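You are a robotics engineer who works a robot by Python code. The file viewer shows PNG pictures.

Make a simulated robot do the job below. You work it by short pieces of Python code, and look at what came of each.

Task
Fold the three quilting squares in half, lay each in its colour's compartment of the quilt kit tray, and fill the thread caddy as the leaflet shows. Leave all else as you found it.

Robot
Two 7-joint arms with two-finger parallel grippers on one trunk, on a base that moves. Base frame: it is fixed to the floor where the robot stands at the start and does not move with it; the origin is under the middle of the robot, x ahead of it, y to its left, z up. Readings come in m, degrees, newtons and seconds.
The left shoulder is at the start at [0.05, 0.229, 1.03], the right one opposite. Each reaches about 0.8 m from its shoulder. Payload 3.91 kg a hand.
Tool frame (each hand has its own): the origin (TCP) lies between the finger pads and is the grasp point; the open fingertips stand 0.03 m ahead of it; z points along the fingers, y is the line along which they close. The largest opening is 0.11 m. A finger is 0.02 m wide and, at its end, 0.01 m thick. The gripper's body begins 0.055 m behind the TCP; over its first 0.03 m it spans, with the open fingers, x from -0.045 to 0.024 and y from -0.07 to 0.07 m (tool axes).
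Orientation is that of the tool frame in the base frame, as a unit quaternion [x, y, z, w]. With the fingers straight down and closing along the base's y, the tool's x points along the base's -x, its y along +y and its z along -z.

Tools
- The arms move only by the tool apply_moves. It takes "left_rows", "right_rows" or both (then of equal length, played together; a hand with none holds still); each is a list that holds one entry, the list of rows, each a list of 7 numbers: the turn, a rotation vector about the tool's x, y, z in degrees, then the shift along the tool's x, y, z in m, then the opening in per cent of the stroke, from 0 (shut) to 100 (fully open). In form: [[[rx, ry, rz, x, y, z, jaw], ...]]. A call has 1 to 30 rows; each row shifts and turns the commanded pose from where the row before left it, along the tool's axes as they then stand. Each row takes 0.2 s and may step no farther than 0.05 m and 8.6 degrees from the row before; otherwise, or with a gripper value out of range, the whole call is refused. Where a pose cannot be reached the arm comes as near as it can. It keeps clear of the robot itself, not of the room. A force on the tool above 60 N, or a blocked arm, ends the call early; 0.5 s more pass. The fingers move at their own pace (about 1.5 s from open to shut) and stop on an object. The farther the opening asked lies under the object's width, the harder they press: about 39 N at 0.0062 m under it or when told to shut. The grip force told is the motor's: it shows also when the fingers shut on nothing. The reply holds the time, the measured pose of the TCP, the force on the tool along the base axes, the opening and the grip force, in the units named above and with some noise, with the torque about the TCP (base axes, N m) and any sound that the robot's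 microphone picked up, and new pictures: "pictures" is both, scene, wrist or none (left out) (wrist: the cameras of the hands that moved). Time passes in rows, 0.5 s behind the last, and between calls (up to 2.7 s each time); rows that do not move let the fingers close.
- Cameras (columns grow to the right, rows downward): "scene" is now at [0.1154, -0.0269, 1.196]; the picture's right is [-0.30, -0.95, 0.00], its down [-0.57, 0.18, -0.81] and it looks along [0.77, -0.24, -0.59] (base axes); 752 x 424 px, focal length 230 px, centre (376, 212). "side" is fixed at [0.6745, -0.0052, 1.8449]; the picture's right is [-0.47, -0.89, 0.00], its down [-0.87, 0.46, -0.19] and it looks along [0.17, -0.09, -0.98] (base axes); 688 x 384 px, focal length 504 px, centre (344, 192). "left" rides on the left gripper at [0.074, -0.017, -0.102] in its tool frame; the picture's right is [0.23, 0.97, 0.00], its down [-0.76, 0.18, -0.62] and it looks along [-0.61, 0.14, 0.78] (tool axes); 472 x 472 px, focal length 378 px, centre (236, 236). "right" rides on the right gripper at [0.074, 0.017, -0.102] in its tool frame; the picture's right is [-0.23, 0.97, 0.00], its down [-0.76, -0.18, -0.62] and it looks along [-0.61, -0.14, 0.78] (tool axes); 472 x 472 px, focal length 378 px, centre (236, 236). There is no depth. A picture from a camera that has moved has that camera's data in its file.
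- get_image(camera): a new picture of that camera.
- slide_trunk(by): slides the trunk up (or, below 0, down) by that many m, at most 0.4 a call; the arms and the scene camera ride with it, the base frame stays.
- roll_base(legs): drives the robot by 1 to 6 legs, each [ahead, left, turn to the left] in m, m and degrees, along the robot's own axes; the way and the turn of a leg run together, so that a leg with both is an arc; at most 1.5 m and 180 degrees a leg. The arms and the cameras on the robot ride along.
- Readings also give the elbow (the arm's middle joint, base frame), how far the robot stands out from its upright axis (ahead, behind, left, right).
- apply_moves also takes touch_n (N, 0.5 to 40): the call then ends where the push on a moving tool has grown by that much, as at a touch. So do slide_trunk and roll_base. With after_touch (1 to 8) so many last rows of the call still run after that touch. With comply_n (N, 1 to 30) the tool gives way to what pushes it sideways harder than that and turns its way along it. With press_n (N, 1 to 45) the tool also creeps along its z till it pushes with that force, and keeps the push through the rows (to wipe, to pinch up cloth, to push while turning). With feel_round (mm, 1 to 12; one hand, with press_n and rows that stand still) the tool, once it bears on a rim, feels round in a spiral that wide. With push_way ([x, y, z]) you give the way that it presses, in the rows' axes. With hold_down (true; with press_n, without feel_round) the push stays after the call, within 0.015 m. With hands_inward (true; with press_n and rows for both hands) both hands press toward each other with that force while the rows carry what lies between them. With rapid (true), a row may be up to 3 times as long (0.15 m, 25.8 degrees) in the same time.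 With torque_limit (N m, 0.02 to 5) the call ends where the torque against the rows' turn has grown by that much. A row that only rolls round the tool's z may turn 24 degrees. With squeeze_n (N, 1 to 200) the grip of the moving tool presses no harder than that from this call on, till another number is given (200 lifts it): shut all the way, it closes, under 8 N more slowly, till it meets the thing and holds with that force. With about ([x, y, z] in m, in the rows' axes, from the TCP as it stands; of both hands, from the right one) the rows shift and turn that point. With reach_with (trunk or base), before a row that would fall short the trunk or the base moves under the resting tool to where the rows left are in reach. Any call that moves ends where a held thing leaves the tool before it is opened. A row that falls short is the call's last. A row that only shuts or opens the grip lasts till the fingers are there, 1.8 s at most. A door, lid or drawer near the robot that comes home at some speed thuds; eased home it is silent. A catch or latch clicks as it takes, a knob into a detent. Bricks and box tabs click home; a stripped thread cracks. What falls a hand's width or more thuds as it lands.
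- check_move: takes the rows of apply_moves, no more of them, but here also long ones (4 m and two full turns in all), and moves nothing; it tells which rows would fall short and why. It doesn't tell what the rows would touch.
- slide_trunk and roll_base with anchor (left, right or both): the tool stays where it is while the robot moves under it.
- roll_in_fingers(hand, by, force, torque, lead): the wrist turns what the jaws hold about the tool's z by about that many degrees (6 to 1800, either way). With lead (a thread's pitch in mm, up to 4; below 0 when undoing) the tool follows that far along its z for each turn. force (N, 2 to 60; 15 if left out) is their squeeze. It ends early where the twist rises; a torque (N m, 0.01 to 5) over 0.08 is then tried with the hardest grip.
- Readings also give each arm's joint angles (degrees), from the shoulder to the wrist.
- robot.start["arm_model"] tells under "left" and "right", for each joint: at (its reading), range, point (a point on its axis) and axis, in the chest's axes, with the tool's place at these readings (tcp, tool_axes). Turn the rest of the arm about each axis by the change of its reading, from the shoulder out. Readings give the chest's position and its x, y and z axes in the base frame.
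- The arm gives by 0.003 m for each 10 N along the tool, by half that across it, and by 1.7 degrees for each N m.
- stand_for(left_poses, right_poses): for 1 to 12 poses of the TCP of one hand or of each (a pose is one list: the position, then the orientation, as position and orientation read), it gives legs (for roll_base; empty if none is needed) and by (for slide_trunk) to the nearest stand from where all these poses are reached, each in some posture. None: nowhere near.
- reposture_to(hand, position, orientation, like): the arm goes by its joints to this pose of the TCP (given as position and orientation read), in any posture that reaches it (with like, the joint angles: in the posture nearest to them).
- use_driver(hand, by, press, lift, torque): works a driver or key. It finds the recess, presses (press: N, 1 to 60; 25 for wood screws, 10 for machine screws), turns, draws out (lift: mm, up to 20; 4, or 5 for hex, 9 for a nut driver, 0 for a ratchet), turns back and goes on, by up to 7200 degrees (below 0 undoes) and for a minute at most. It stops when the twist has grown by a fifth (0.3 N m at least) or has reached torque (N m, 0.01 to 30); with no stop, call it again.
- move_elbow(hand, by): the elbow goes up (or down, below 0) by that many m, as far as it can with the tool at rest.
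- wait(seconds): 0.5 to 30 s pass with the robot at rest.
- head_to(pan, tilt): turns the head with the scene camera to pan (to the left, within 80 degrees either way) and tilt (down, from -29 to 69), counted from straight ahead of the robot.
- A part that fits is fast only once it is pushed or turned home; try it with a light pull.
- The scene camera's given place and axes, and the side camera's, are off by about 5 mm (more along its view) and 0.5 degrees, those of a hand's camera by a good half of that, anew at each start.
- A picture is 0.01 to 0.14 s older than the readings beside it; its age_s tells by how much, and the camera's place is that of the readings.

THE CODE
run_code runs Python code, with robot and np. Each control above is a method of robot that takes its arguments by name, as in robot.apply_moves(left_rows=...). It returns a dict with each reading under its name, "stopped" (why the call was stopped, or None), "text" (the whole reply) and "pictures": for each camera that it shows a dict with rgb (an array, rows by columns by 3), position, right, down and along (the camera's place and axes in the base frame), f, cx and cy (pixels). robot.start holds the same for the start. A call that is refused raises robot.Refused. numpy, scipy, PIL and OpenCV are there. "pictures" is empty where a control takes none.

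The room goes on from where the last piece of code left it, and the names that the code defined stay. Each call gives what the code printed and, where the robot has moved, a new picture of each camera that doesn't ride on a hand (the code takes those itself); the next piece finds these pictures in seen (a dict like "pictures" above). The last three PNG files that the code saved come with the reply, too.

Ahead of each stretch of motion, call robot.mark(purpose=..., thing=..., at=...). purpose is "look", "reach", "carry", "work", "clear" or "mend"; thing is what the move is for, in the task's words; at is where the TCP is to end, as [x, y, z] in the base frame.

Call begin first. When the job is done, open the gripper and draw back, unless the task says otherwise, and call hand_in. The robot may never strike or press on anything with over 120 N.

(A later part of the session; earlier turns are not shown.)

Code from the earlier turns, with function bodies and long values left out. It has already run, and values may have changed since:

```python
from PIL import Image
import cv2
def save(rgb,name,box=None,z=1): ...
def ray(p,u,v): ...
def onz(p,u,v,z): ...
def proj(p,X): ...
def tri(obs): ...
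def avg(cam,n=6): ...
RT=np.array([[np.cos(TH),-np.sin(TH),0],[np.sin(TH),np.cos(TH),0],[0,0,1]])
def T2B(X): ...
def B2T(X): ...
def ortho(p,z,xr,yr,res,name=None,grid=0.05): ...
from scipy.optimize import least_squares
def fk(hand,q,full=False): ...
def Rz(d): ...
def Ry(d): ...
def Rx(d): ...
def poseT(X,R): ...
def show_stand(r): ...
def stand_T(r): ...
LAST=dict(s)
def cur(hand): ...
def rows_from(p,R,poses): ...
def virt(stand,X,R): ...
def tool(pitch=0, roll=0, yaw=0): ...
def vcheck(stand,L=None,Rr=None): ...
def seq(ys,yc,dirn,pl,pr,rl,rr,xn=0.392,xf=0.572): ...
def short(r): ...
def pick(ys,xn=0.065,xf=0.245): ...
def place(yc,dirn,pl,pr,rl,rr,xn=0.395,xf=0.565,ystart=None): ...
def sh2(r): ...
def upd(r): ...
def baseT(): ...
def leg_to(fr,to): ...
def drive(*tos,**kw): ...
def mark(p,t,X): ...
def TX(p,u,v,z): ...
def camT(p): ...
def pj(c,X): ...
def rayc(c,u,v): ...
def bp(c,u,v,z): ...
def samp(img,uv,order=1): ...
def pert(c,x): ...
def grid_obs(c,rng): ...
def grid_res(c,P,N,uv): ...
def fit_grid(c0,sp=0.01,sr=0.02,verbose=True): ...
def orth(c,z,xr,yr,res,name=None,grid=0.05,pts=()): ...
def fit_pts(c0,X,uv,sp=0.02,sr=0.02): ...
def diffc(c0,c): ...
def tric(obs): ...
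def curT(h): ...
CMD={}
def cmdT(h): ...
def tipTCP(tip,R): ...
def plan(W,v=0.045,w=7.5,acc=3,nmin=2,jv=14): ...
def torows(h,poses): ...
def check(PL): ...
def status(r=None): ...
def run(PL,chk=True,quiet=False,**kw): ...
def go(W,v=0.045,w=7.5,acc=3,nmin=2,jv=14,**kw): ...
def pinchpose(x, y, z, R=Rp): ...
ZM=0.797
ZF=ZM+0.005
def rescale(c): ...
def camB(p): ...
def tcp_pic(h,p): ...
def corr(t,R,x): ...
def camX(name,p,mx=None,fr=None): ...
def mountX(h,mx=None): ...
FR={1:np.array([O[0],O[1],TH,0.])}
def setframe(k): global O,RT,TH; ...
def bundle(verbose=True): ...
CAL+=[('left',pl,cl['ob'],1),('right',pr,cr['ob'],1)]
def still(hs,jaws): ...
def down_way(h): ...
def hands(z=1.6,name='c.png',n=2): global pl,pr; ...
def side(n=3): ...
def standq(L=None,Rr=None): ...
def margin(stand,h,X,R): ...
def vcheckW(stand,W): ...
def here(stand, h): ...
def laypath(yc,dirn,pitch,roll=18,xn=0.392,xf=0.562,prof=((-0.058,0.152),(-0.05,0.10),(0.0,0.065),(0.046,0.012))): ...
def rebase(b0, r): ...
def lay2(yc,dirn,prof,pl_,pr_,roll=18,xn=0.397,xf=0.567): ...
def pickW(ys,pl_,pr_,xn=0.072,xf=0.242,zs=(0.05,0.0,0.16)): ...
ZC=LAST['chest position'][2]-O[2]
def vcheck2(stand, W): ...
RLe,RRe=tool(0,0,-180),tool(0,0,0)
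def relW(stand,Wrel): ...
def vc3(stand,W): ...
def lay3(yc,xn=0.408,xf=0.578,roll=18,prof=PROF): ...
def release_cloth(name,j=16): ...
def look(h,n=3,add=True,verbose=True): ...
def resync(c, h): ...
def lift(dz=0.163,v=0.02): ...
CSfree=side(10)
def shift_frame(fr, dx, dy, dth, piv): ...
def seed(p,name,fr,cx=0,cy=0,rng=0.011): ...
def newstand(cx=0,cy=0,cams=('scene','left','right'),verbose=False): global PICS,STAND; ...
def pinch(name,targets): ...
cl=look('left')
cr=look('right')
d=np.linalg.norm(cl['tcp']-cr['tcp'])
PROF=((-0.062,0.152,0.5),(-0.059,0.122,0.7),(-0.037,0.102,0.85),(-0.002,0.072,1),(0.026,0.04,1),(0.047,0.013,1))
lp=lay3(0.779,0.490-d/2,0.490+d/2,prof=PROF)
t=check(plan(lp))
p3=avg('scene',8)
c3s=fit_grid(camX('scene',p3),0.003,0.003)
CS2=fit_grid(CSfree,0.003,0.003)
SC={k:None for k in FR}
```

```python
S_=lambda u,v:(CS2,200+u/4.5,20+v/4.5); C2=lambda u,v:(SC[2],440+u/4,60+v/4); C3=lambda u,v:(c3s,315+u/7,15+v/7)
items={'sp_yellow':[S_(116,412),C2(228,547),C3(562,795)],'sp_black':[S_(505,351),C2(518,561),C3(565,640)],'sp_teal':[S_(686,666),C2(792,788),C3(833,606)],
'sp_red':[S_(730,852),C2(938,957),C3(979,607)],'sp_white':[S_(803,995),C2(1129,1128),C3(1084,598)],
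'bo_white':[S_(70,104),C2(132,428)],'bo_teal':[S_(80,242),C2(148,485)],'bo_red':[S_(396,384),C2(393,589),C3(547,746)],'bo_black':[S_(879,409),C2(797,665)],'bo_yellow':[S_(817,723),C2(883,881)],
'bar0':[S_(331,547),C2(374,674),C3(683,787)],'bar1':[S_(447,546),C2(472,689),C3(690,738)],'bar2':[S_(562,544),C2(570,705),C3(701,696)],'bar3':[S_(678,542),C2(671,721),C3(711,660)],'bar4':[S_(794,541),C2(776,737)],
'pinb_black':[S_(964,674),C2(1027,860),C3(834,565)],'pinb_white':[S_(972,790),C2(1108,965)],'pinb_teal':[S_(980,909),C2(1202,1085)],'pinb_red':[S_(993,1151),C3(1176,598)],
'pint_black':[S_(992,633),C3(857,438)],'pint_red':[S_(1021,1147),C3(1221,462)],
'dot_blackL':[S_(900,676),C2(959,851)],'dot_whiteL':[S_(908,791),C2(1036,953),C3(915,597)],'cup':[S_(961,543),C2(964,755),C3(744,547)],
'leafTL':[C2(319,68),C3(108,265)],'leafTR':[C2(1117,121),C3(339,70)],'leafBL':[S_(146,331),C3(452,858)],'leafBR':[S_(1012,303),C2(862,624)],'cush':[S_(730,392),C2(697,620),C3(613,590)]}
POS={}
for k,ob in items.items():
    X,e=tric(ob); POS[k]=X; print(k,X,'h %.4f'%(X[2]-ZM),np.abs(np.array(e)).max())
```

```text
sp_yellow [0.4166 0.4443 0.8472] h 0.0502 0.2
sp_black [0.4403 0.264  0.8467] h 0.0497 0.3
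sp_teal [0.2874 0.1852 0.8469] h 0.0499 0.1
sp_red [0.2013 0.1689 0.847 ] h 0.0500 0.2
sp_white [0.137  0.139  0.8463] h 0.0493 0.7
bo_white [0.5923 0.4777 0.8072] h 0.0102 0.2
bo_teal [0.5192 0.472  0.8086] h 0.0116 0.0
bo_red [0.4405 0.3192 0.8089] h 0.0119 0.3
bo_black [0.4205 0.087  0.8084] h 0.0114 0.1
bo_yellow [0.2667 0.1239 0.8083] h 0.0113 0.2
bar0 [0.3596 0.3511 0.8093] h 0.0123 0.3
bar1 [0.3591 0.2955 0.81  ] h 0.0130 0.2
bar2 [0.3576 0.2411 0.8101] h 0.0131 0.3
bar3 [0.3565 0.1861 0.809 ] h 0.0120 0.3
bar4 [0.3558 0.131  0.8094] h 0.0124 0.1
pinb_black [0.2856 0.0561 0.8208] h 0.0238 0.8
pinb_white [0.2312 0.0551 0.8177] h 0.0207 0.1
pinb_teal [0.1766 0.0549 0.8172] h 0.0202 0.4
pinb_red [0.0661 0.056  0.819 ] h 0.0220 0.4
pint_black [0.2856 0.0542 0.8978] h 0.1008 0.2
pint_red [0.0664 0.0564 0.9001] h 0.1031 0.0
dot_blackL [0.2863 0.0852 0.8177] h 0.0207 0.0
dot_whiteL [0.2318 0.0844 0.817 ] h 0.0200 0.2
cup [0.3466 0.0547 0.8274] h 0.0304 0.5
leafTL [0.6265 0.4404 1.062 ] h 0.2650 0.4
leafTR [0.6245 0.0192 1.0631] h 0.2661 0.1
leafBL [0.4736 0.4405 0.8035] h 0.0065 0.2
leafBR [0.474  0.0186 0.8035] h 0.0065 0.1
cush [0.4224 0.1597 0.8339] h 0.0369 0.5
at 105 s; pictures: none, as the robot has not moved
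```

```python
def leaf(c,name,res=0.00035,vr=(0,1)):
    A=POS['leafTL'];U=POS['leafTR']-A;V=POS['leafBL']-A
    us=np.arange(0,1,res/np.linalg.norm(U));vs=np.arange(vr[0],vr[1],res/np.linalg.norm(V))
    uv=pj(c,A+us[None,:,None]*U+vs[:,None,None]*V)
    Image.fromarray(cv2.remap(c['rgb'],(uv[...,0]-.5).astype(np.float32),(uv[...,1]-.5).astype(np.float32),cv2.INTER_LANCZOS4)).save(name)
leaf(CS2,'a.png',0.0003,(0.25,1))
Rv=tool()
def tiltR(az,tau): # camera side at azimuth az (deg), hand leaning by tau toward that side
    return Rz(az-180)@tool(tau)
PINX=dict(red=0.0663,yellow=0.1213,teal=0.1763,white=0.2313,black=0.2863)
poses=[]
for k in PINX:
    poses+=[([*POS['sp_'+k][:2],z],Rv) for z in (0.857,0.98)]+[([PINX[k],0.055,z],Rv) for z in (0.877,0.98)]
poses+=[([*POS['bo_red'][:2],0.829],Rv),([*POS['bo_black'][:2],0.829],Rv),([*POS['bo_black'][:2],0.95],Rv),([0.4224,0.16,0.85],Rv),([0.3466,0.055,0.87],Rv)]
for k in ('white','teal'):
    R=tiltR(95,24); poses+=[(tipTCP([*POS['bo_'+k][:2],0.802],R),R)]
for xb in (-0.23,-0.21,-0.19):
    best=[]
    for yb in np.arange(0.34,0.6,0.02):
        for hd in range(-80,-20,5):
            best.append((min(margin((xb,yb,hd,ZC),'left',*w) for w in poses),yb,hd))
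    print(xb,[np.round(b,3) for b in sorted(best)[::-1][:6]])
```

```text
-0.23 [array([  0.014,   0.5  , -80.   ]), array([  0.014,   0.48 , -75.   ]), array([  0.012,   0.46 , -70.   ]), array([  0.011,   0.46 , -75.   ]), array([  0.011,   0.48 , -80.   ]), array([  0.01,   0.44, -70.  ])]
-0.21 [array([  0.034,   0.5  , -80.   ]), array([  0.034,   0.48 , -75.   ]), array([  0.032,   0.46 , -70.   ]), array([  0.031,   0.46 , -75.   ]), array([  0.031,   0.48 , -80.   ]), array([  0.029,   0.44 , -70.   ])]
-0.19 [array([  0.05,   0.46, -75.  ]), array([  0.05,   0.48, -80.  ]), array([  0.05,   0.5 , -80.  ]), array([  0.049,   0.48 , -75.   ]), array([  0.048,   0.44 , -70.   ]), array([  0.048,   0.46 , -70.   ])]
at 105 s; pictures: a.png
```

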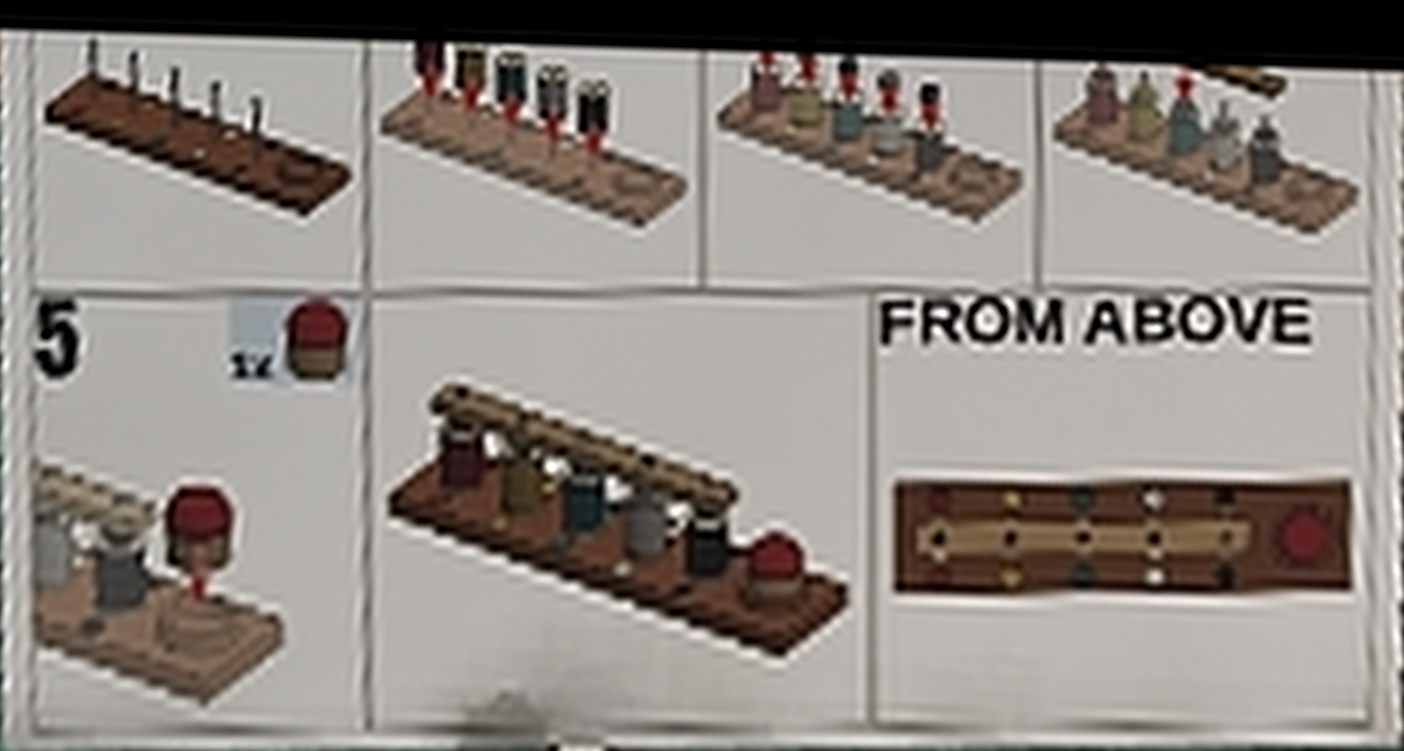

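```python
print('bench legs',bp(c3s,637,272,0),bp(c3s,568,157,0),'top edge',bp(c3s,700,100,0.85))
ST4=(-0.205,0.45,-65)
b=baseT()
def from_stand(X,R,st):  # pose given for stand st -> same robot-relative pose now
    Rr=Rz(b[2]-st[2]); return Rr@(np.array(X)-[st[0],st[1],0])+[b[0],b[1],0],Rr@R
pL,RL=from_stand([0.08,0.15,1.0],Rv,ST4)
pR=Rz(b[2])@np.array([0.30,-0.27,0.98])+[b[0],b[1],0]; RR=Rz(b[2])@Rv
W={}
for h in ('left','right'):
    p,R=cmdT(h); W[h]=[(p-0.035*R[:,2],R,16)]
W['left']+=[([0.56,0.865,0.94],Rx(-8)@tool(0,0,-165),22),([0.50,0.90,0.99],tool(0,0,-100),36),(pL,RL,48)]
W['right']+=[([0.37,0.865,0.94],Rx(-8)@tool(0,0,-8),22),([0.2,0.94,0.98],tool(0,0,-48),36),(pR,RR,48)]
t=check(plan(W)); print(t,pL,pR); assert 'every row' in t
release_cloth('red quilting square')
r=go({h:W[h][:1] for h in W},v=0.02,acc=2,quiet=True)
r=go({h:W[h][1:] for h in W},w=8.2)
orth(side(),ZF+0.003,(0.28,0.72),(0.48,1.0),0.0005,'b.png',grid=0.025)
c=camX('scene',avg('scene',4)); orth(c,ZF+0.003,(0.28,0.72),(0.48,1.1),0.0005,'a.png',grid=0.025)
hands()
print(LAST['left_joint angles'],LAST['right_joint angles'],LAST['stands out'])
```

```text
bench legs [-1.0764  0.2652  0.    ] [-1.0902 -0.9412  0.    ] top edge [-0.8356 -0.0609  0.85  ]
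every row is in reach [0.4597 0.927  1.    ] [0.0564 1.0111 0.98  ]
left [0.4603 0.9273 0.9993] F [0.4 0.1 0.1] gap 0.0527 gf 0.0 err [ 0.6  0.3 -0.7] mm 0.3 deg
right [0.0554 1.0115 0.9806] F [-0.3 -0.1  0.1] gap 0.0524 gf 0.0 err [-1.   0.4  0.6] mm 0.3 deg
t 111.3 stopped: None ["left joints allow a turn about the tool's z of: [310.0, -30.0]", "right joints allow a turn about the tool's z of: [110.0, -230.0]"]
[93.8, 39.5, -77.4, 113.6, 98.9, -102.3, 140.4] [97.3, 74.9, -80.9, 136.5, 103.2, -99.7, 62.9] [0.454, 0.295, 0.475, 0.585]
at 111 s; pictures: scene, side, b.png, a.png, c.png
```

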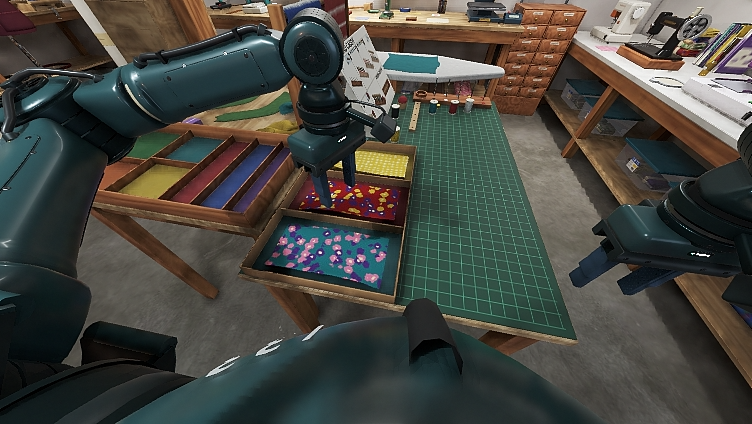

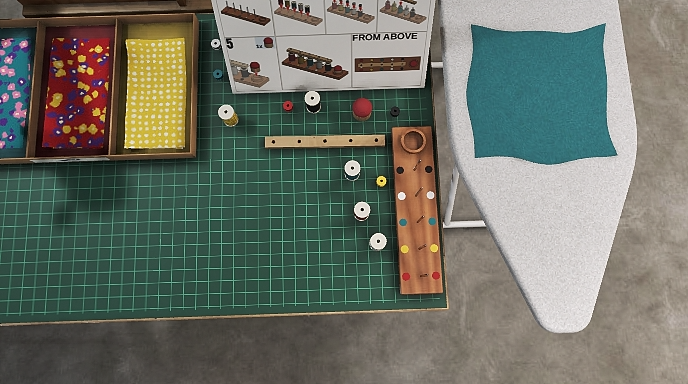

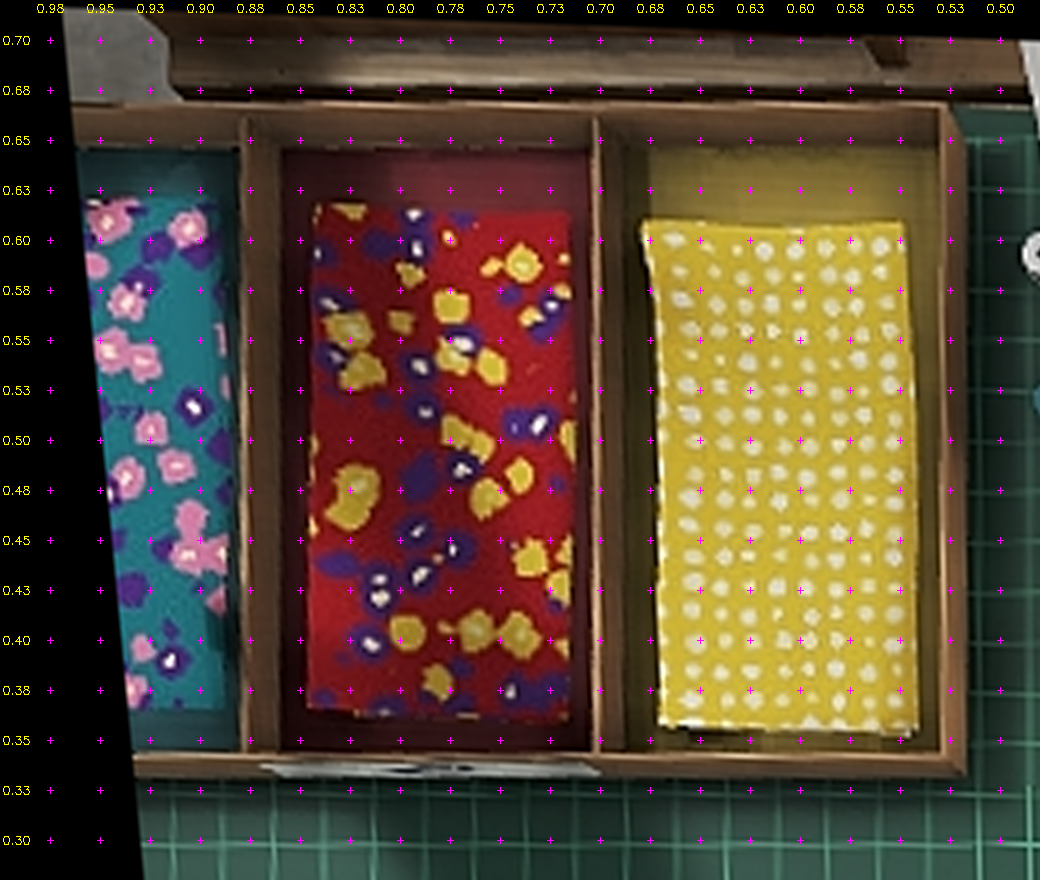

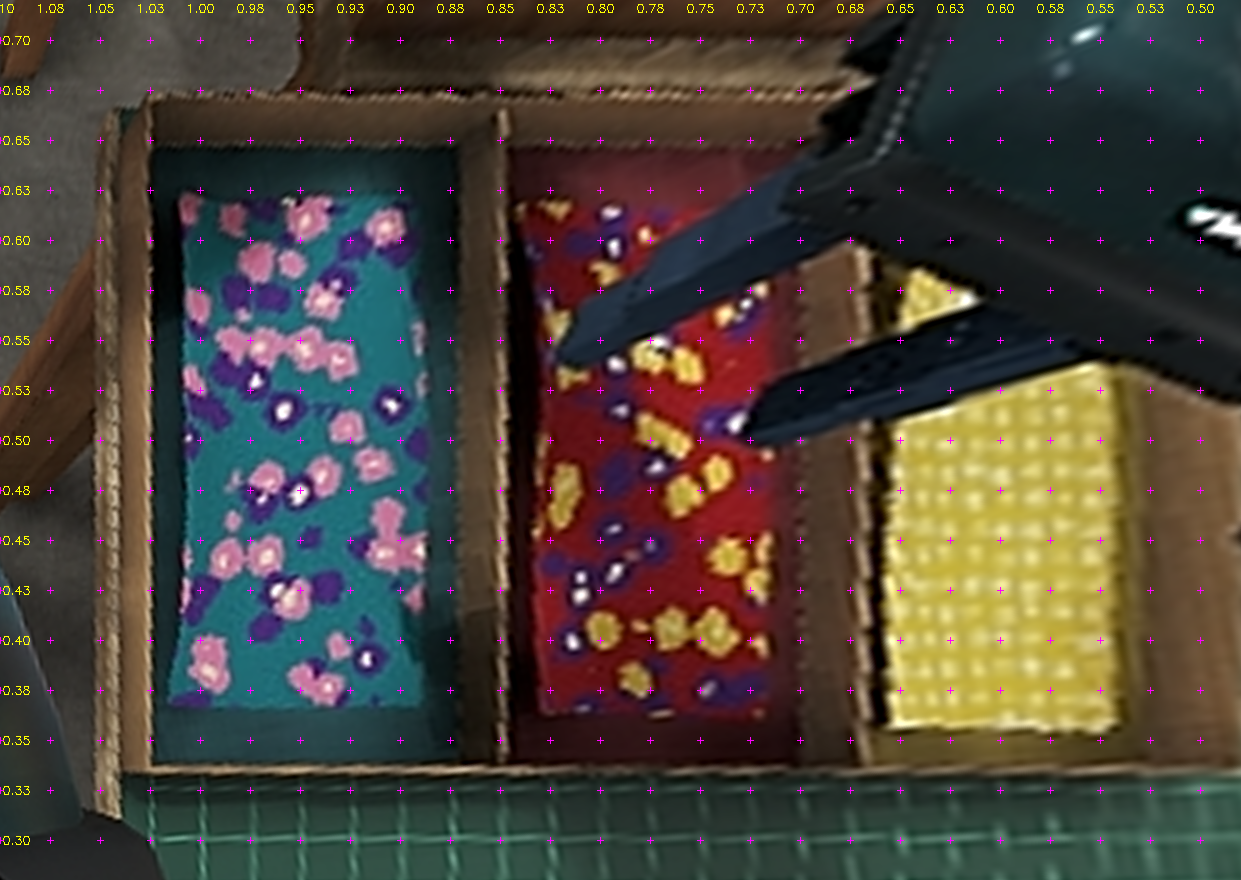

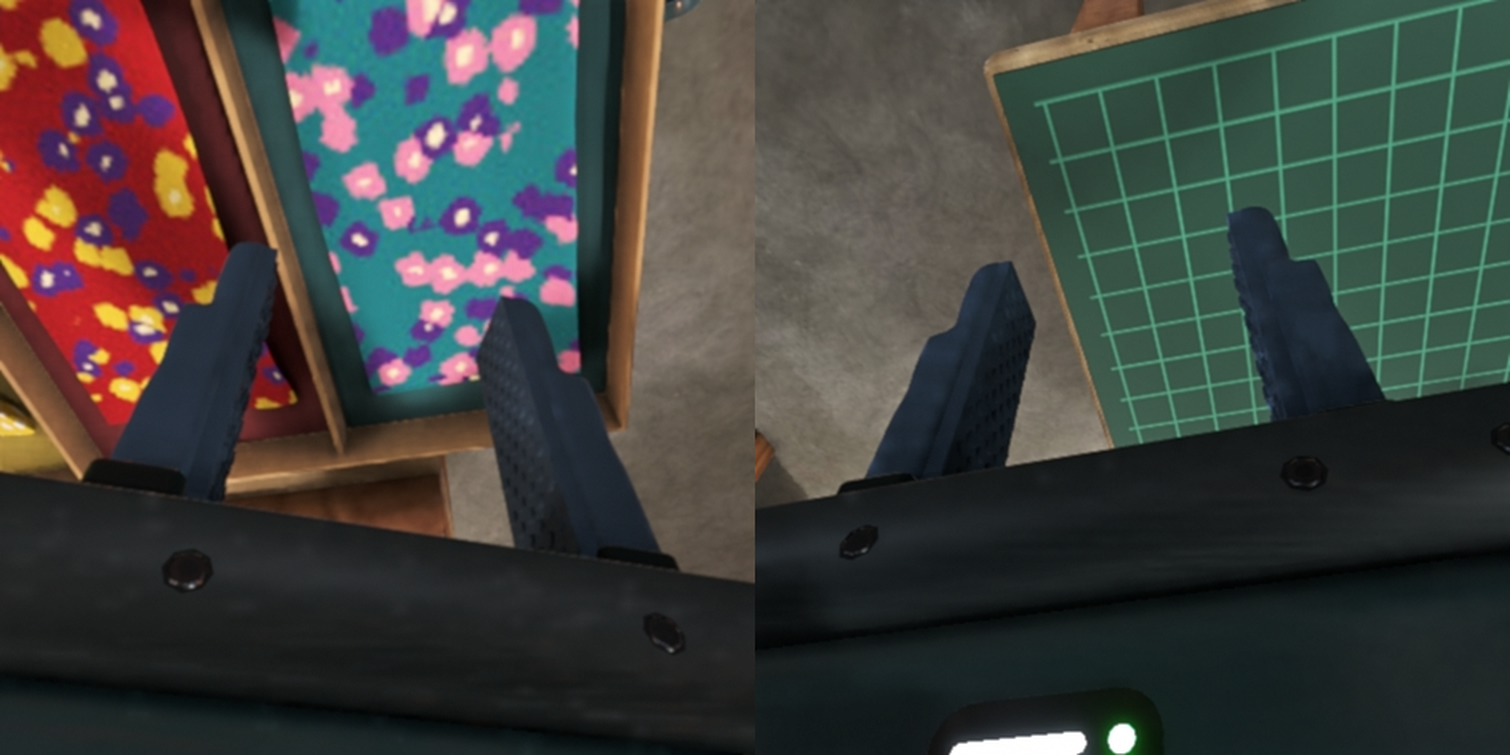

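```python
mark('reach','white spool',[*POS['sp_white'][:2],0.857])
r=drive((-0.17,1.47,-78),(-0.45,0.97,-68),ST4); CMD.clear(); status(r)
r=upd(robot.head_to(pan=28,tilt=42))
p=avg('scene',3); orth(camX('scene',p),ZM,(-0.05,0.7),(-0.05,0.8),0.0008,'a.png'); hands()
```

```text
drive [[-0.209 -0.47  10.83 ]
 [ 0.397 -0.414 10.   ]
 [ 0.575  0.017  3.   ]] None [ -0.2097   0.4577 -64.7303]
left [0.0796 0.1584 1.0002] F [-0.2 -0.3 -1. ] gap 0.0527 gf 0.0 
right [-0.3235  0.0726  0.9791] F [ 1.  -0.7  0.5] gap 0.0524 gf 0.0 
t 122.6 stopped: None []
at 124 s; pictures: scene, side, a.png, c.png
```

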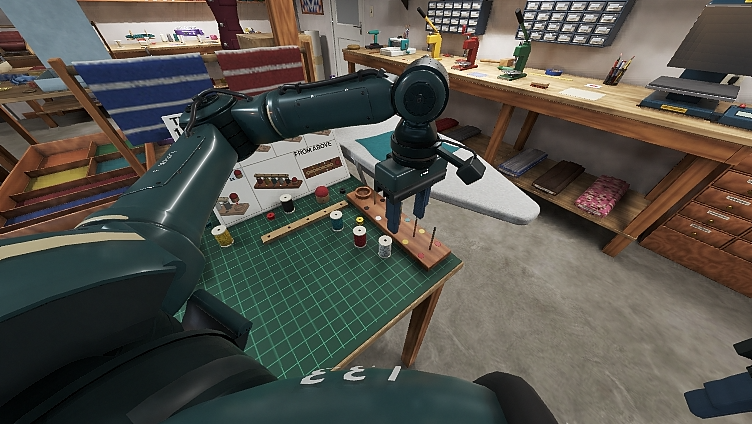

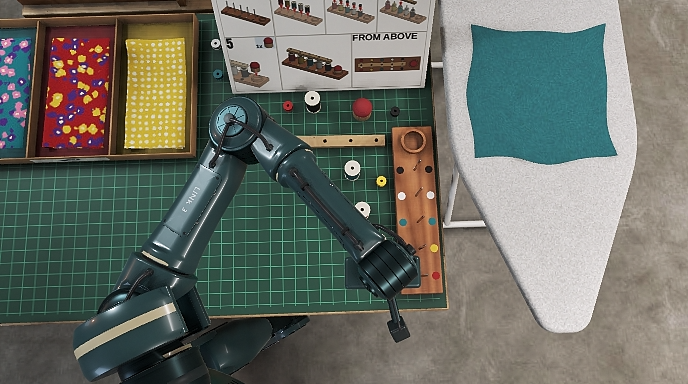

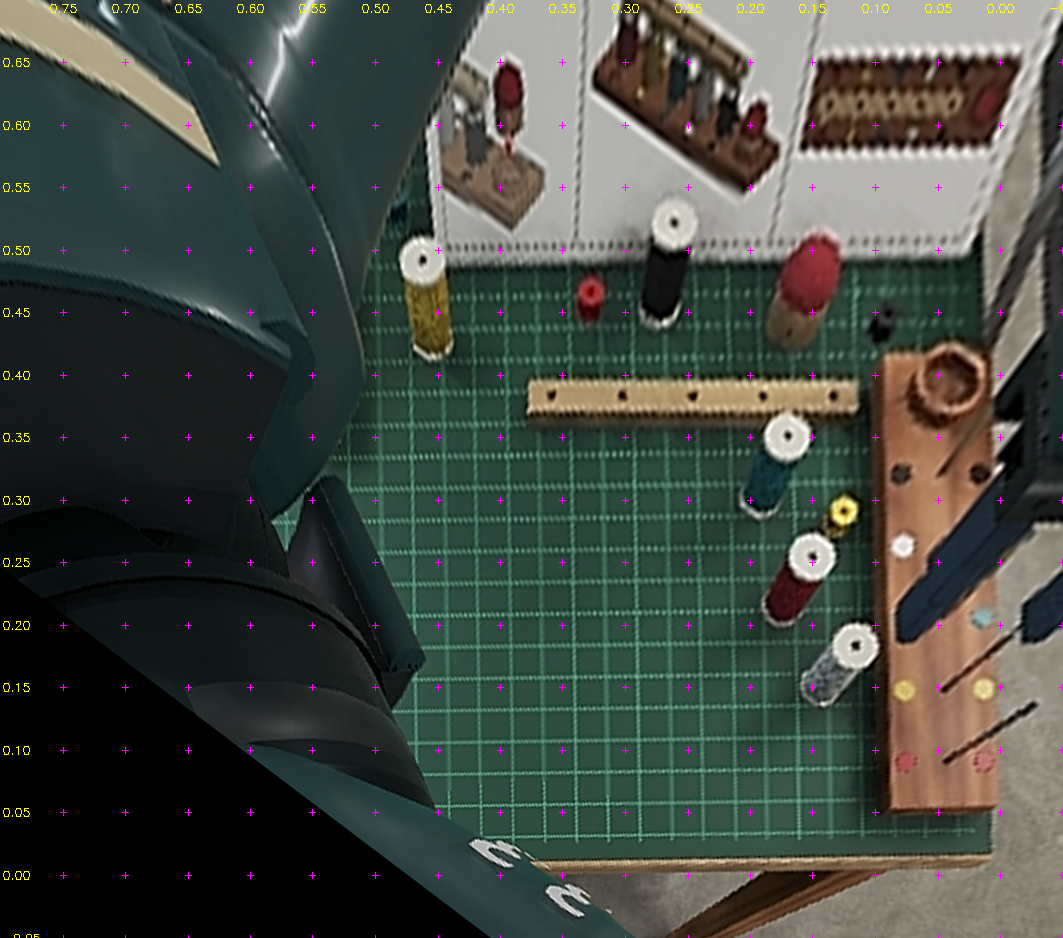

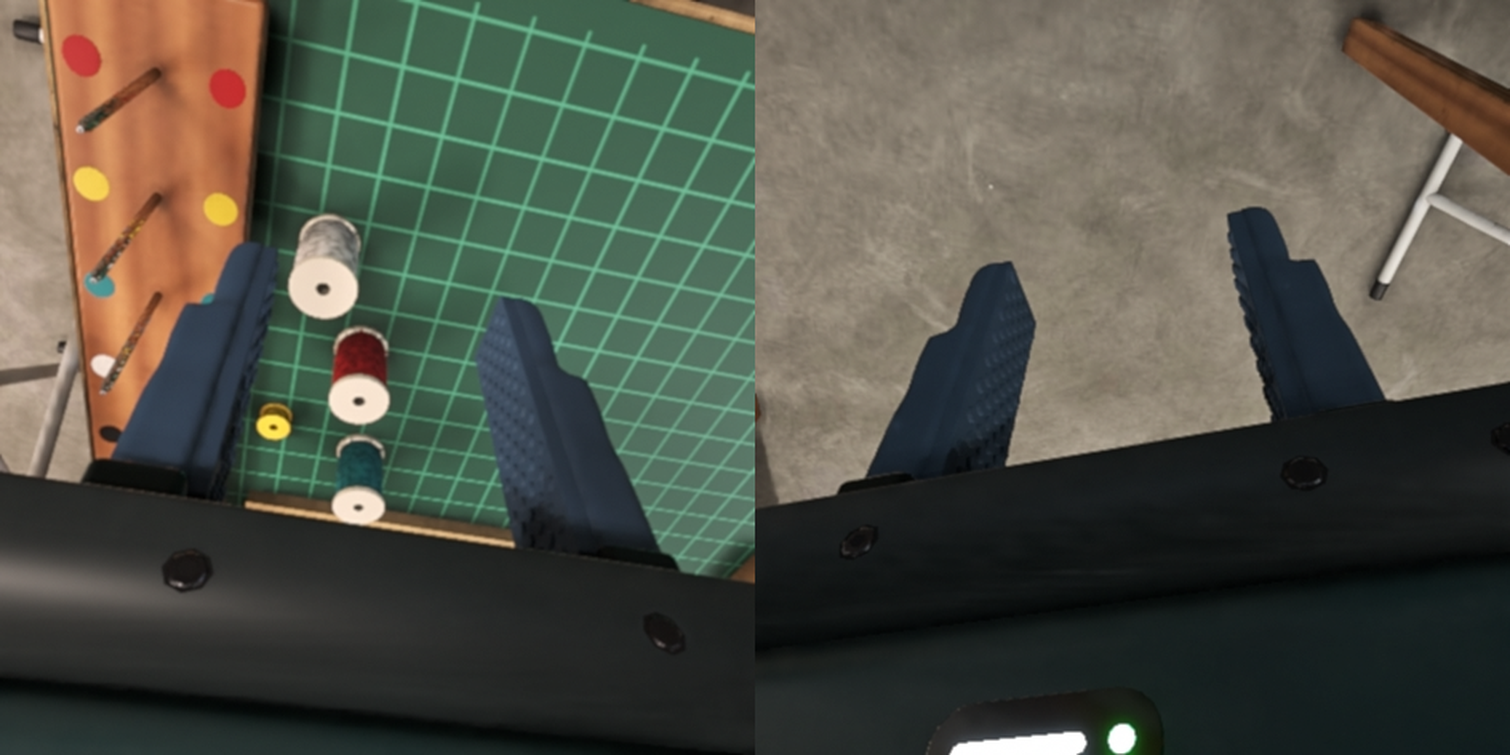

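```python
newstand(-0.012,-0.004,cams=('scene','left'),verbose=True)
cl=look('left',n=6,add=False); resync(cl,'left'); H0=cl
for k,(u,v) in dict(sp_white=(323,289),sp_red=(359,401),sp_teal=(358,508),bo_yellow=(273,427)).items():
    print(k,bp(cl,u/1.6,v/1.6,ZM+(0.05 if k[0]=='s' else 0.0117)),POS[k])
orth(cl,ZM+0.020,(0.02,0.3),(-0.01,0.2),0.00025,'a.png',grid=0.02)
save(cl['rgb'],'b.png',(10,0,260,290),4.5)
```

```text
seed [9191.4719   -0.011    -0.002    -0.75  ]
n 891 med px 0.05 dt mm [ 0.6  0.7 -0.3] dr deg [0.   0.09 0.05]
n 442 med px 0.01 dt mm [ 1.3 -1.8 -0. ] dr deg [-0.08 -0.07  0.17]
left [-0.3 -5.8  2.2] [ 0.24 -0.32  0.08]
right [ 2.   2.9 -1.8] [-0.16 -0.01  0.16]
scene [-4.  -4.6 -6.5] [-0.    0.3  -0.14]
frame 1 [ 0.5438 -0.1719  0.0016] -25.71
frame 2 [ 0.5426 -0.1719  0.0017] -25.7
frame 3 [ 0.5697 -0.1857  0.0012] -24.4
frame 4 [ 0.5843 -0.1871  0.0014] -23.53
  scene 3 605 [-0.5  0.5 -0.2] [-0.01  0.01 -0.01]
  left 3 186 [0.5 0.6 0.7] [-0.04 -0.04  0.04]
  right 3 152 [-0.4 -0.   0.3] [ 0.01  0.02 -0.04]
  left 3 28 [ 1.  -0.  -0.5] [ 0.18 -0.03 -0.03]
  left 3 516 [-0.1 -0.8  0.1] [-0.03  0.06  0.04]
  right 3 477 [-0.9  0.1  0.1] [ 0.02 -0.03 -0.06]
  scene 4 891 [-0.7  0.9  0.1] [-0.02 -0.02 -0.02]
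  left 4 442 [ 0.2 -0.2  0.2] [-0.09  0.01  0.05]
base [ -0.2171   0.4557 -65.6678]
n 442 med px 0.02 dt mm [ 0.2 -0.2  0.2] dr deg [-0.08  0.01  0.05]
left true tcp [0.0681 0.1524 0.9996] minus cmd mm [-0.1  0.9 -0.4] rot [0.03 0.11 0.01]
sp_white [0.1365 0.1391 0.847 ] [0.137  0.139  0.8463]
sp_red [0.2005 0.1688 0.847 ] [0.2013 0.1689 0.847 ]
sp_teal [0.2873 0.185  0.847 ] [0.2874 0.1852 0.8469]
bo_yellow [0.266  0.1238 0.8087] [0.2667 0.1239 0.8083]
at 124 s; pictures: a.png, b.png
```

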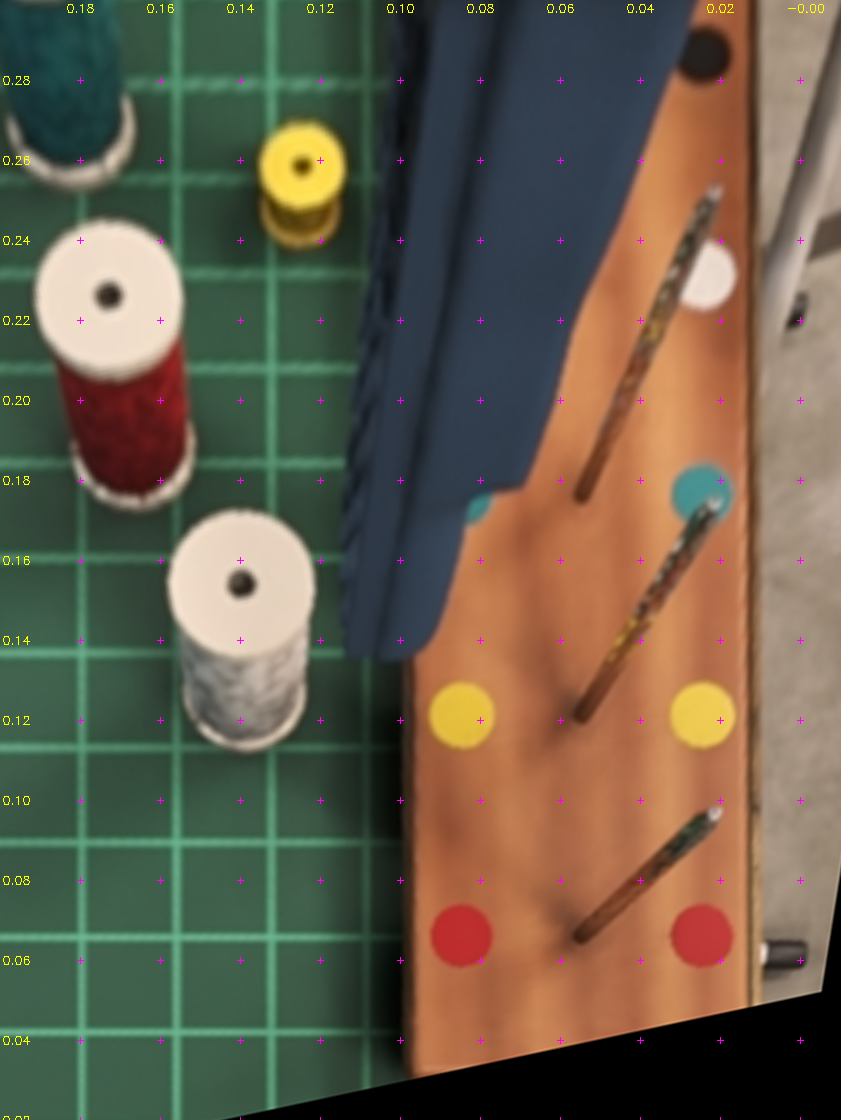

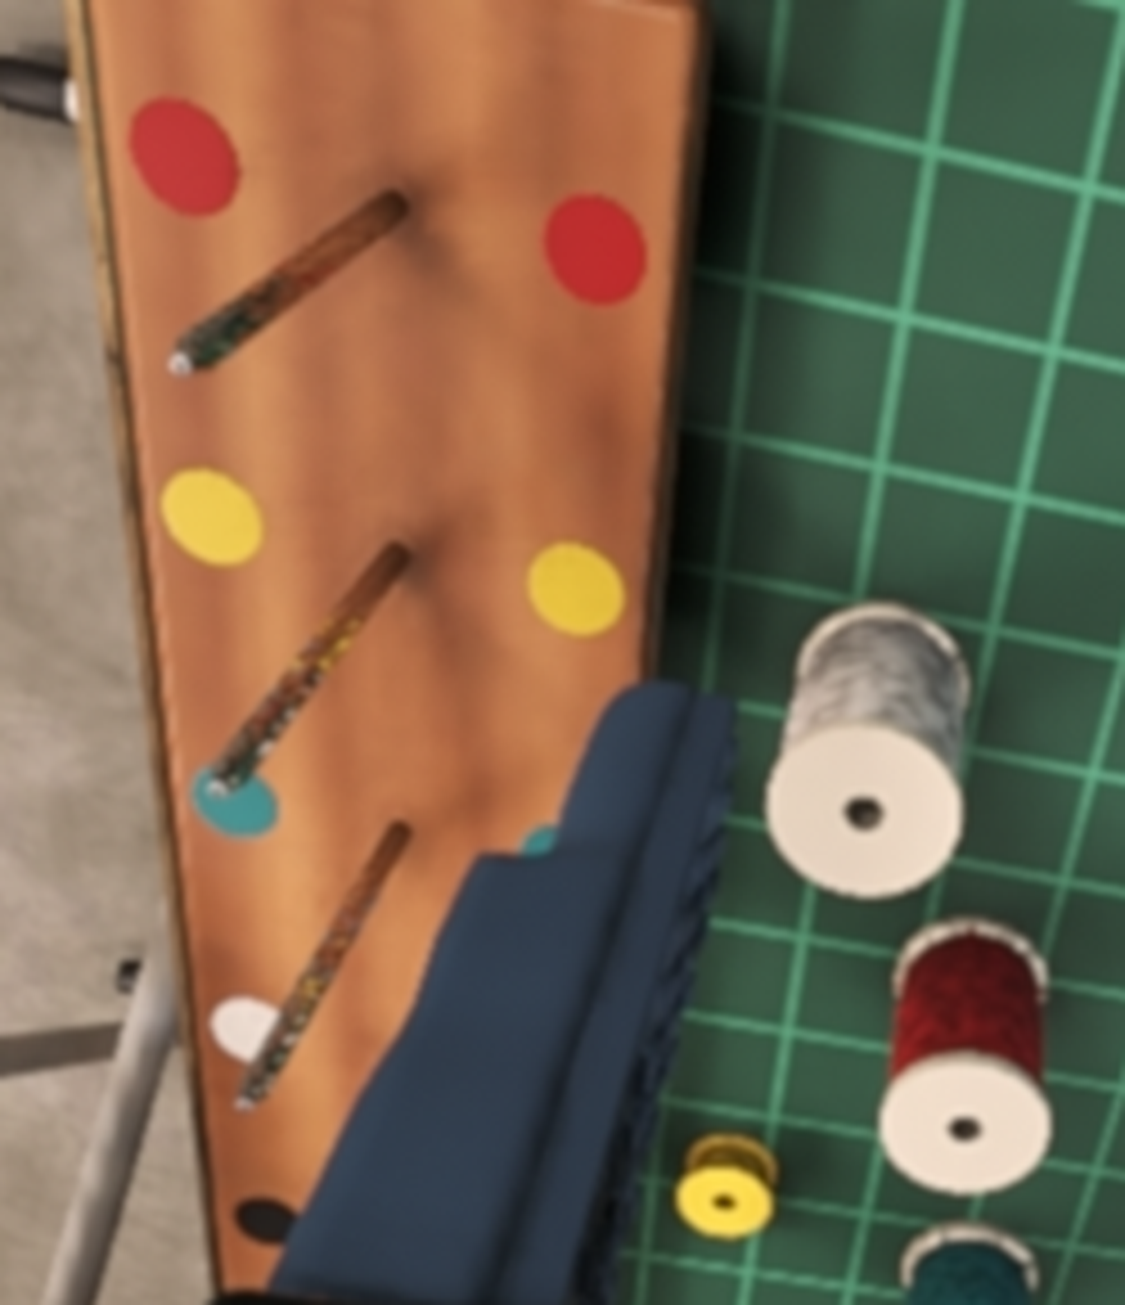

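```python
from scipy.ndimage import gaussian_filter1d
def circfit(c,C,r,rng=0.002,freer=False,ang=None,thr=8,pol=0,it=3):
    C=np.array(C,float); rgb=c['rgb'].astype(float); H,Wd=rgb.shape[:2]
    a=np.radians(np.arange(0,360,6) if ang is None else ang); D=np.stack([np.cos(a),np.sin(a),0*a],1); r0=r
    for k in range(it):
        rr=np.arange(max(r-rng-0.0006,0.0002),r+rng+0.0006,0.0001)
        uv=pj(c,C+D[:,None]*rr[None,:,None]); inside=((uv[...,0]>2)&(uv[...,0]<Wd-2)&(uv[...,1]>2)&(uv[...,1]<H-2)).all(1)
        pr_=np.stack([samp(rgb[...,j],uv) for j in range(3)],-1)
        g3=gaussian_filter1d(pr_,2.5,axis=1,order=1,mode='nearest')*10
        g=np.linalg.norm(g3,axis=-1) if pol==0 else np.maximum(pol*g3.sum(-1)/1.73,0)
        i=g[:,4:-4].argmax(1)+4; gm=g[np.arange(len(a)),i]; ok=inside&(gm>thr)&(i>4)&(i<len(rr)-5)
        if ok.sum()<8: return C,r,0,9
        P=(C+D*rr[i][:,None])[ok,:2]
        f=lambda x:(np.linalg.norm(P-x[:2],axis=1)-(x[2] if freer else r0))/0.00015
        x=least_squares(f,[C[0],C[1],r],loss='cauchy',x_scale=1e-3).x
        C[:2]=x[:2]; r=x[2] if freer else r0; e=np.abs(f(x))*0.15; rng=max(rng*0.6,0.0007)
    return C,r,(e<0.3).sum()/len(a),float(np.median(e))
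ZB=ZM+0.020; ZPIN=0.8995
for k,x in PINX.items():
    for y in (0.0845,0.0245):
        C,r_,fr,e=circfit(H0,[x,y,ZB],0.008,freer=True); print(k,C[:2],round(r_,4),round(fr,2),round(e,2))
for k in ('sp_white','sp_red','sp_teal'):
    print(k,circfit(H0,[*POS[k][:2],ZM+0.05],0.016,freer=True),circfit(H0,[*POS[k][:2],ZM+0.05],0.003,0.0015,freer=True,pol=1))
print(circfit(H0,[*POS['bo_yellow'][:2],ZM+0.0117],0.0102,freer=True))
for k,(u,v) in dict(red=(181,362),yellow=(217,790),teal=(244,1102)).items(): print(k,bp(H0,10+u/4.5,v/4.5,ZPIN))
```

```text
red [0.0661 0.0848] 0.0078 1.0 0.07
red [0.0661 0.0246] 0.0078 0.98 0.08
yellow [0.1213 0.0846] 0.0081 0.98 0.09
yellow [0.1214 0.0244] 0.008 0.98 0.09
teal [0.1773 0.0866] 0.0095 0.32 0.11
teal [0.1762 0.0246] 0.0077 0.82 0.12
white [0.2259 0.0449] 0.0446 0.15 0.45
white [0.2314 0.0246] 0.0084 0.62 0.12
black [0.2838 0.0837] 0.0093 0.23 0.21
black [0.2864 0.0244] 0.0073 0.63 0.16
sp_white (array([0.1367, 0.1393, 0.847 ]), np.float64(0.01634793590470021), np.float64(0.8666666666666667), 0.10033127795880394) (array([0.1366, 0.1393, 0.847 ]), np.float64(0.0029736929383595303), np.float64(0.9833333333333333), 0.09697048419110436)
sp_red (array([0.2006, 0.1687, 0.847 ]), np.float64(0.016767230040082032), np.float64(0.55), 0.21004262065329668) (array([0.2009, 0.1689, 0.847 ]), np.float64(0.002667653889343588), np.float64(0.8666666666666667), 0.20596907476186976)
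sp_teal (array([0.2861, 0.1841, 0.847 ]), np.float64(0.01798196430539486), np.float64(0.4666666666666667), 0.21884330557095033) (array([0.2872, 0.1854, 0.847 ]), np.float64(0.0024214827883891864), np.float64(0.7166666666666667), 0.14014428900974368)
(array([0.2666, 0.1242, 0.8087]), np.float64(0.010812008191366285), np.float64(0.7333333333333333), 0.21455076247796445)
red [0.0654 0.0552 0.8995]
yellow [0.1205 0.0551 0.8995]
teal [0.1746 0.0551 0.8995]
at 124 s; pictures: none, as the robot has not moved
```

```python
PIN={k:np.array([x,y]) for k,x,y in (('red',0.0661,0.0547),('yellow',0.1213,0.0545),('teal',0.1763,0.0546),('white',0.2314,0.0546),('black',0.2864,0.0545))}
POS['sp_white'][:2]=[0.1366,0.1393];POS['sp_red'][:2]=[0.2008,0.1688];POS['sp_teal'][:2]=[0.2873,0.1852];POS['bo_yellow'][:2]=[0.2664,0.124]
def L(pts,**kw): return go({'left':pts},**kw)
def st1(r=None):
    p,R=curT('left'); print('L',p,'F',(RT.T@np.array(LAST['left_ft_force'])).round(1),'gap',LAST['left_finger_gap'],'gf',LAST['left_grip_force'], '' if r is None else (r['stopped'],[l for l in r['text'].split('\n') if not l.startswith(('t:','left_','right_','trunk tr','robot x','stands','chest','head pan','left joints','right joints'))]))
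def grip(j,**kw):
    r=run(still(['left'],[j]),chk=False,quiet=True,**kw); st1(r); return r
ZG=ZM+0.028+0.03
x,y=POS['sp_white'][:2]
mark('reach','white spool',[x,y,ZG])
r=L([([x-0.004,y+0.001,ZG+0.06],Rv,48),([x,y,ZG],Rv,48)],v=0.035,quiet=True); st1(r)
cl=look('left'); save(cl['rgb'],'a.png',None,2)
print(circfit(cl,[x,y,ZM+0.05],0.0163,freer=True),circfit(cl,[x,y,ZM+0.05],0.003,0.0015,freer=True,pol=1))
```

```text
L [0.1353 0.138  0.854 ] F [-1.1 -0.   0.1] gap 0.0527 gf 0.0 (None, [])
n 92 med px 0.02 dt mm [ 0.1 -0.7 -0.5] dr deg [ 0.04 -0.01 -0.07]
left true tcp [0.1359 0.1395 0.8545] minus cmd mm [-0.7  0.2 -0.5] rot [-0.03  0.23 -0.34]
(array([0.1366, 0.1393, 0.847 ]), np.float64(0.016089202827409523), np.float64(0.8666666666666667), 0.028040632071370947) (array([0.1366, 0.1393, 0.847 ]), np.float64(0.003372367907405346), np.float64(1.0), 0.0032224742743263996)
at 126 s; pictures: scene, side, a.png
```

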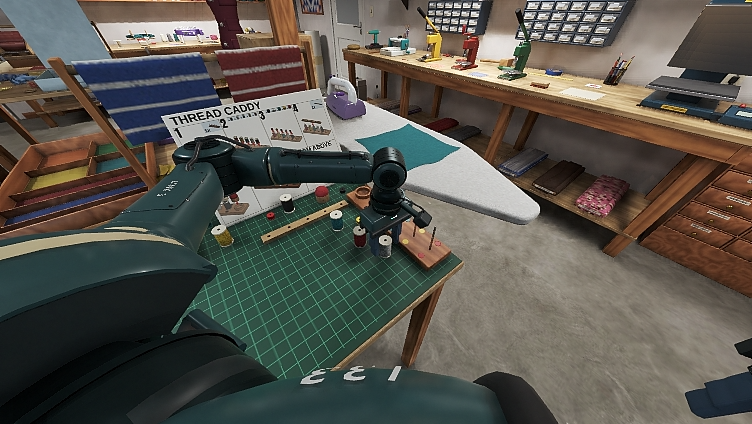

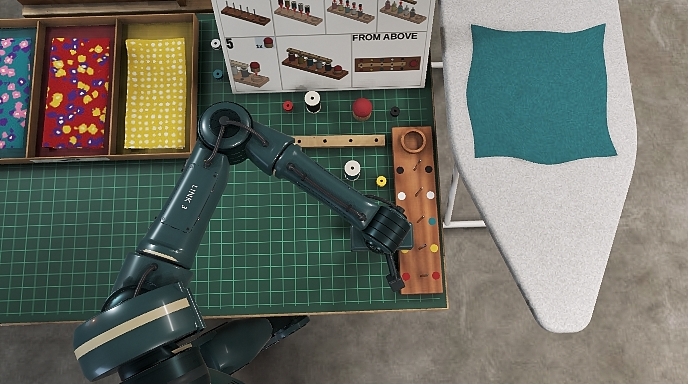

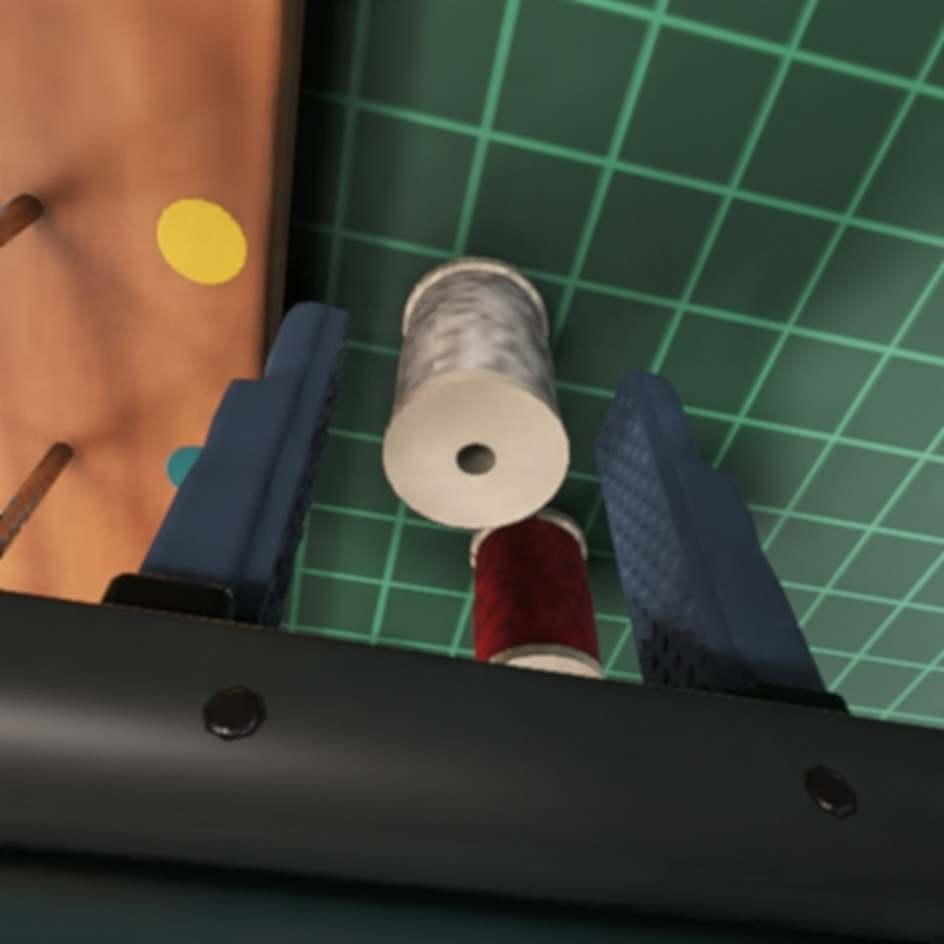

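```python
HELD={}
def toCam(c,X): return c['R'].T@(np.array(X)-c['t'])
def frCam(c,X): return c['t']+c['R']@X
def record(c,xy,ztop,hgt,r,rh):
    C1,_,f1,_=circfit(c,[*xy,ztop],r,0.003); C2,_,f2,_=circfit(c,[*C1[:2],ztop],rh,0.0012)
    C=C2 if f2>0.6 else C1
    print('rim',C1,round(f1,2),'hole',C2,round(f2,2))
    HELD.update(top=toCam(c,C),bot=toCam(c,C-[0,0,hgt]),r=r,rh=rh,hgt=hgt,Rt=c['Rt'].copy(),Rc=cmdT('left')[1].copy())
    HELD['off']=c['Rt'].T@(C-[0,0,hgt]-c['tcp']); print('bottom in tool',HELD['off'])
def caddy_shift(c,verbose=True):
    d=[]
    for k,p in PIN.items():
        for s_ in (0.0301,-0.0301):
            X=np.array([p[0],p[1]+s_,ZB]); uv=pj(c,X)
            if not(10<uv[0]<462 and 10<uv[1]<340): continue
            C,_,fr,e=circfit(c,X,0.008,0.003,thr=6)
            if fr>0.7: d.append(np.r_[X[:2],(C-X)[:2]])
    d=np.array(d)
    if verbose: print('dots dx,dy mm',[(round(q[0],2),round(q[1],2),*(q[2:]*1e3).round(1).tolist()) for q in d.tolist() and d])
    return d
def measure(c,col,spool):
    top=frCam(c,HELD['top']); bot=frCam(c,HELD['bot'])
    C1,_,f1,_=circfit(c,top,HELD['r'],0.002); C2,_,f2,_=circfit(c,top,HELD['rh'],0.0012)
    print('top pred',top,'rim d',((C1-top)*1e3).round(1)[:2],round(f1,2),'hole d',((C2-top)*1e3).round(1)[:2],round(f2,2))
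    if spool:
        az=np.degrees(np.arctan2(*(c['t']-bot)[[1,0]]))
        C3,_,f3,_=circfit(c,bot,HELD['r'],0.0012,ang=az+np.arange(-70,71,4)); print('bottom rim d',((C3-bot)*1e3).round(1)[:2],round(f3,2))
    d=caddy_shift(c); sh=np.median(d[:,2:],0) if len(d) else np.zeros(2)
    slip=(C2-top) if f2>0.6 else (C1-top) if f1>0.5 else np.zeros(3)
    e=PIN[col]+sh-(bot+slip)[:2]; print('bottom',bot,'tilt mm',((top-bot)*1e3).round(2)[:2],'needed mm',(e*1e3).round(2))
    return e,bot+slip
def overlay(c,col,name='a.png',z=2):
    im=cv2.resize(c['rgb'],None,fx=z,fy=z,interpolation=cv2.INTER_CUBIC)
    a=np.radians(np.arange(0,360,15)); D=np.stack([np.cos(a),np.sin(a),0*a],1)
    for k in ('top','bot'):
        for q in pj(c,frCam(c,HELD[k])+HELD['r']*D): cv2.circle(im,tuple((q*z-0.5).round().astype(int).tolist()),1,(255,0,255),-1)
    for zz in np.linspace(ZB,0.898,6): cv2.circle(im,tuple((pj(c,[*PIN[col],zz])*z-0.5).round().astype(int).tolist()),2,(0,255,255),-1)
    Image.fromarray(im).save(name)
r=grip(0,squeeze_n=15)
cl=look('left'); resync(cl,'left'); record(cl,POS['sp_white'][:2],ZM+0.05,0.05,0.0161,0.0034)
def over(col,zbot,R):
    return np.r_[PIN[col],zbot]-R@HELD['off']
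p0,R0=cmdT('left'); p1=over('white',0.906,R0)
mark('carry','white spool',over('white',ZB,R0))
r=L([(p0+[0,0,0.06],R0,0),([p0[0]+0.02,p0[1]-0.015,p1[2]+0.008],R0,0),(p1+[0,0,0.012],R0,0),(p1,R0,0)],v=0.035,quiet=True); st1(r)
cl=look('left'); e,bot=measure(cl,'white',True); overlay(cl,'white')
```

```text
L [0.1355 0.138  0.854 ] F [0.1 0.2 0.3] gap 0.0302 gf 14.2 (None, [])
n 92 med px 0.02 dt mm [-0.4 -0.3  0.2] dr deg [ 0.1  -0.01 -0.03]
left true tcp [0.1359 0.1396 0.8547] minus cmd mm [-0.7  0.3 -0.3] rot [-0.06  0.21  0.02]
rim [0.1368 0.14   0.847 ] 0.67 hole [0.1367 0.14   0.847 ] 1.0
bottom in tool [-0.001   0.0005  0.0577]
L [0.2311 0.0546 0.9633] F [-0.6  0.7  0.3] gap 0.0302 gf 13.9 (None, [])
n 157 med px 0.02 dt mm [ 0.8 -0.5 -1.3] dr deg [-0.02  0.18 -0.02]
left true tcp [0.2314 0.0544 0.9643] minus cmd mm [1.  0.3 0.5] rot [ 0.01  0.19 -0.04]
top pred [0.2322 0.0548 0.9565] rim d [0.1 0. ] 0.75 hole d [-0.  0.] 1.0
bottom rim d [ 0.4 -0.3] 0.83
dots dx,dy mm [(np.float64(0.23), np.float64(0.08), -0.0, 0.2), (np.float64(0.23), np.float64(0.02), -0.1, 0.1)]
bottom [0.2323 0.0549 0.9065] tilt mm [-0.01 -0.06] needed mm [-0.95 -0.15]
at 130 s; pictures: scene, side, a.png
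```

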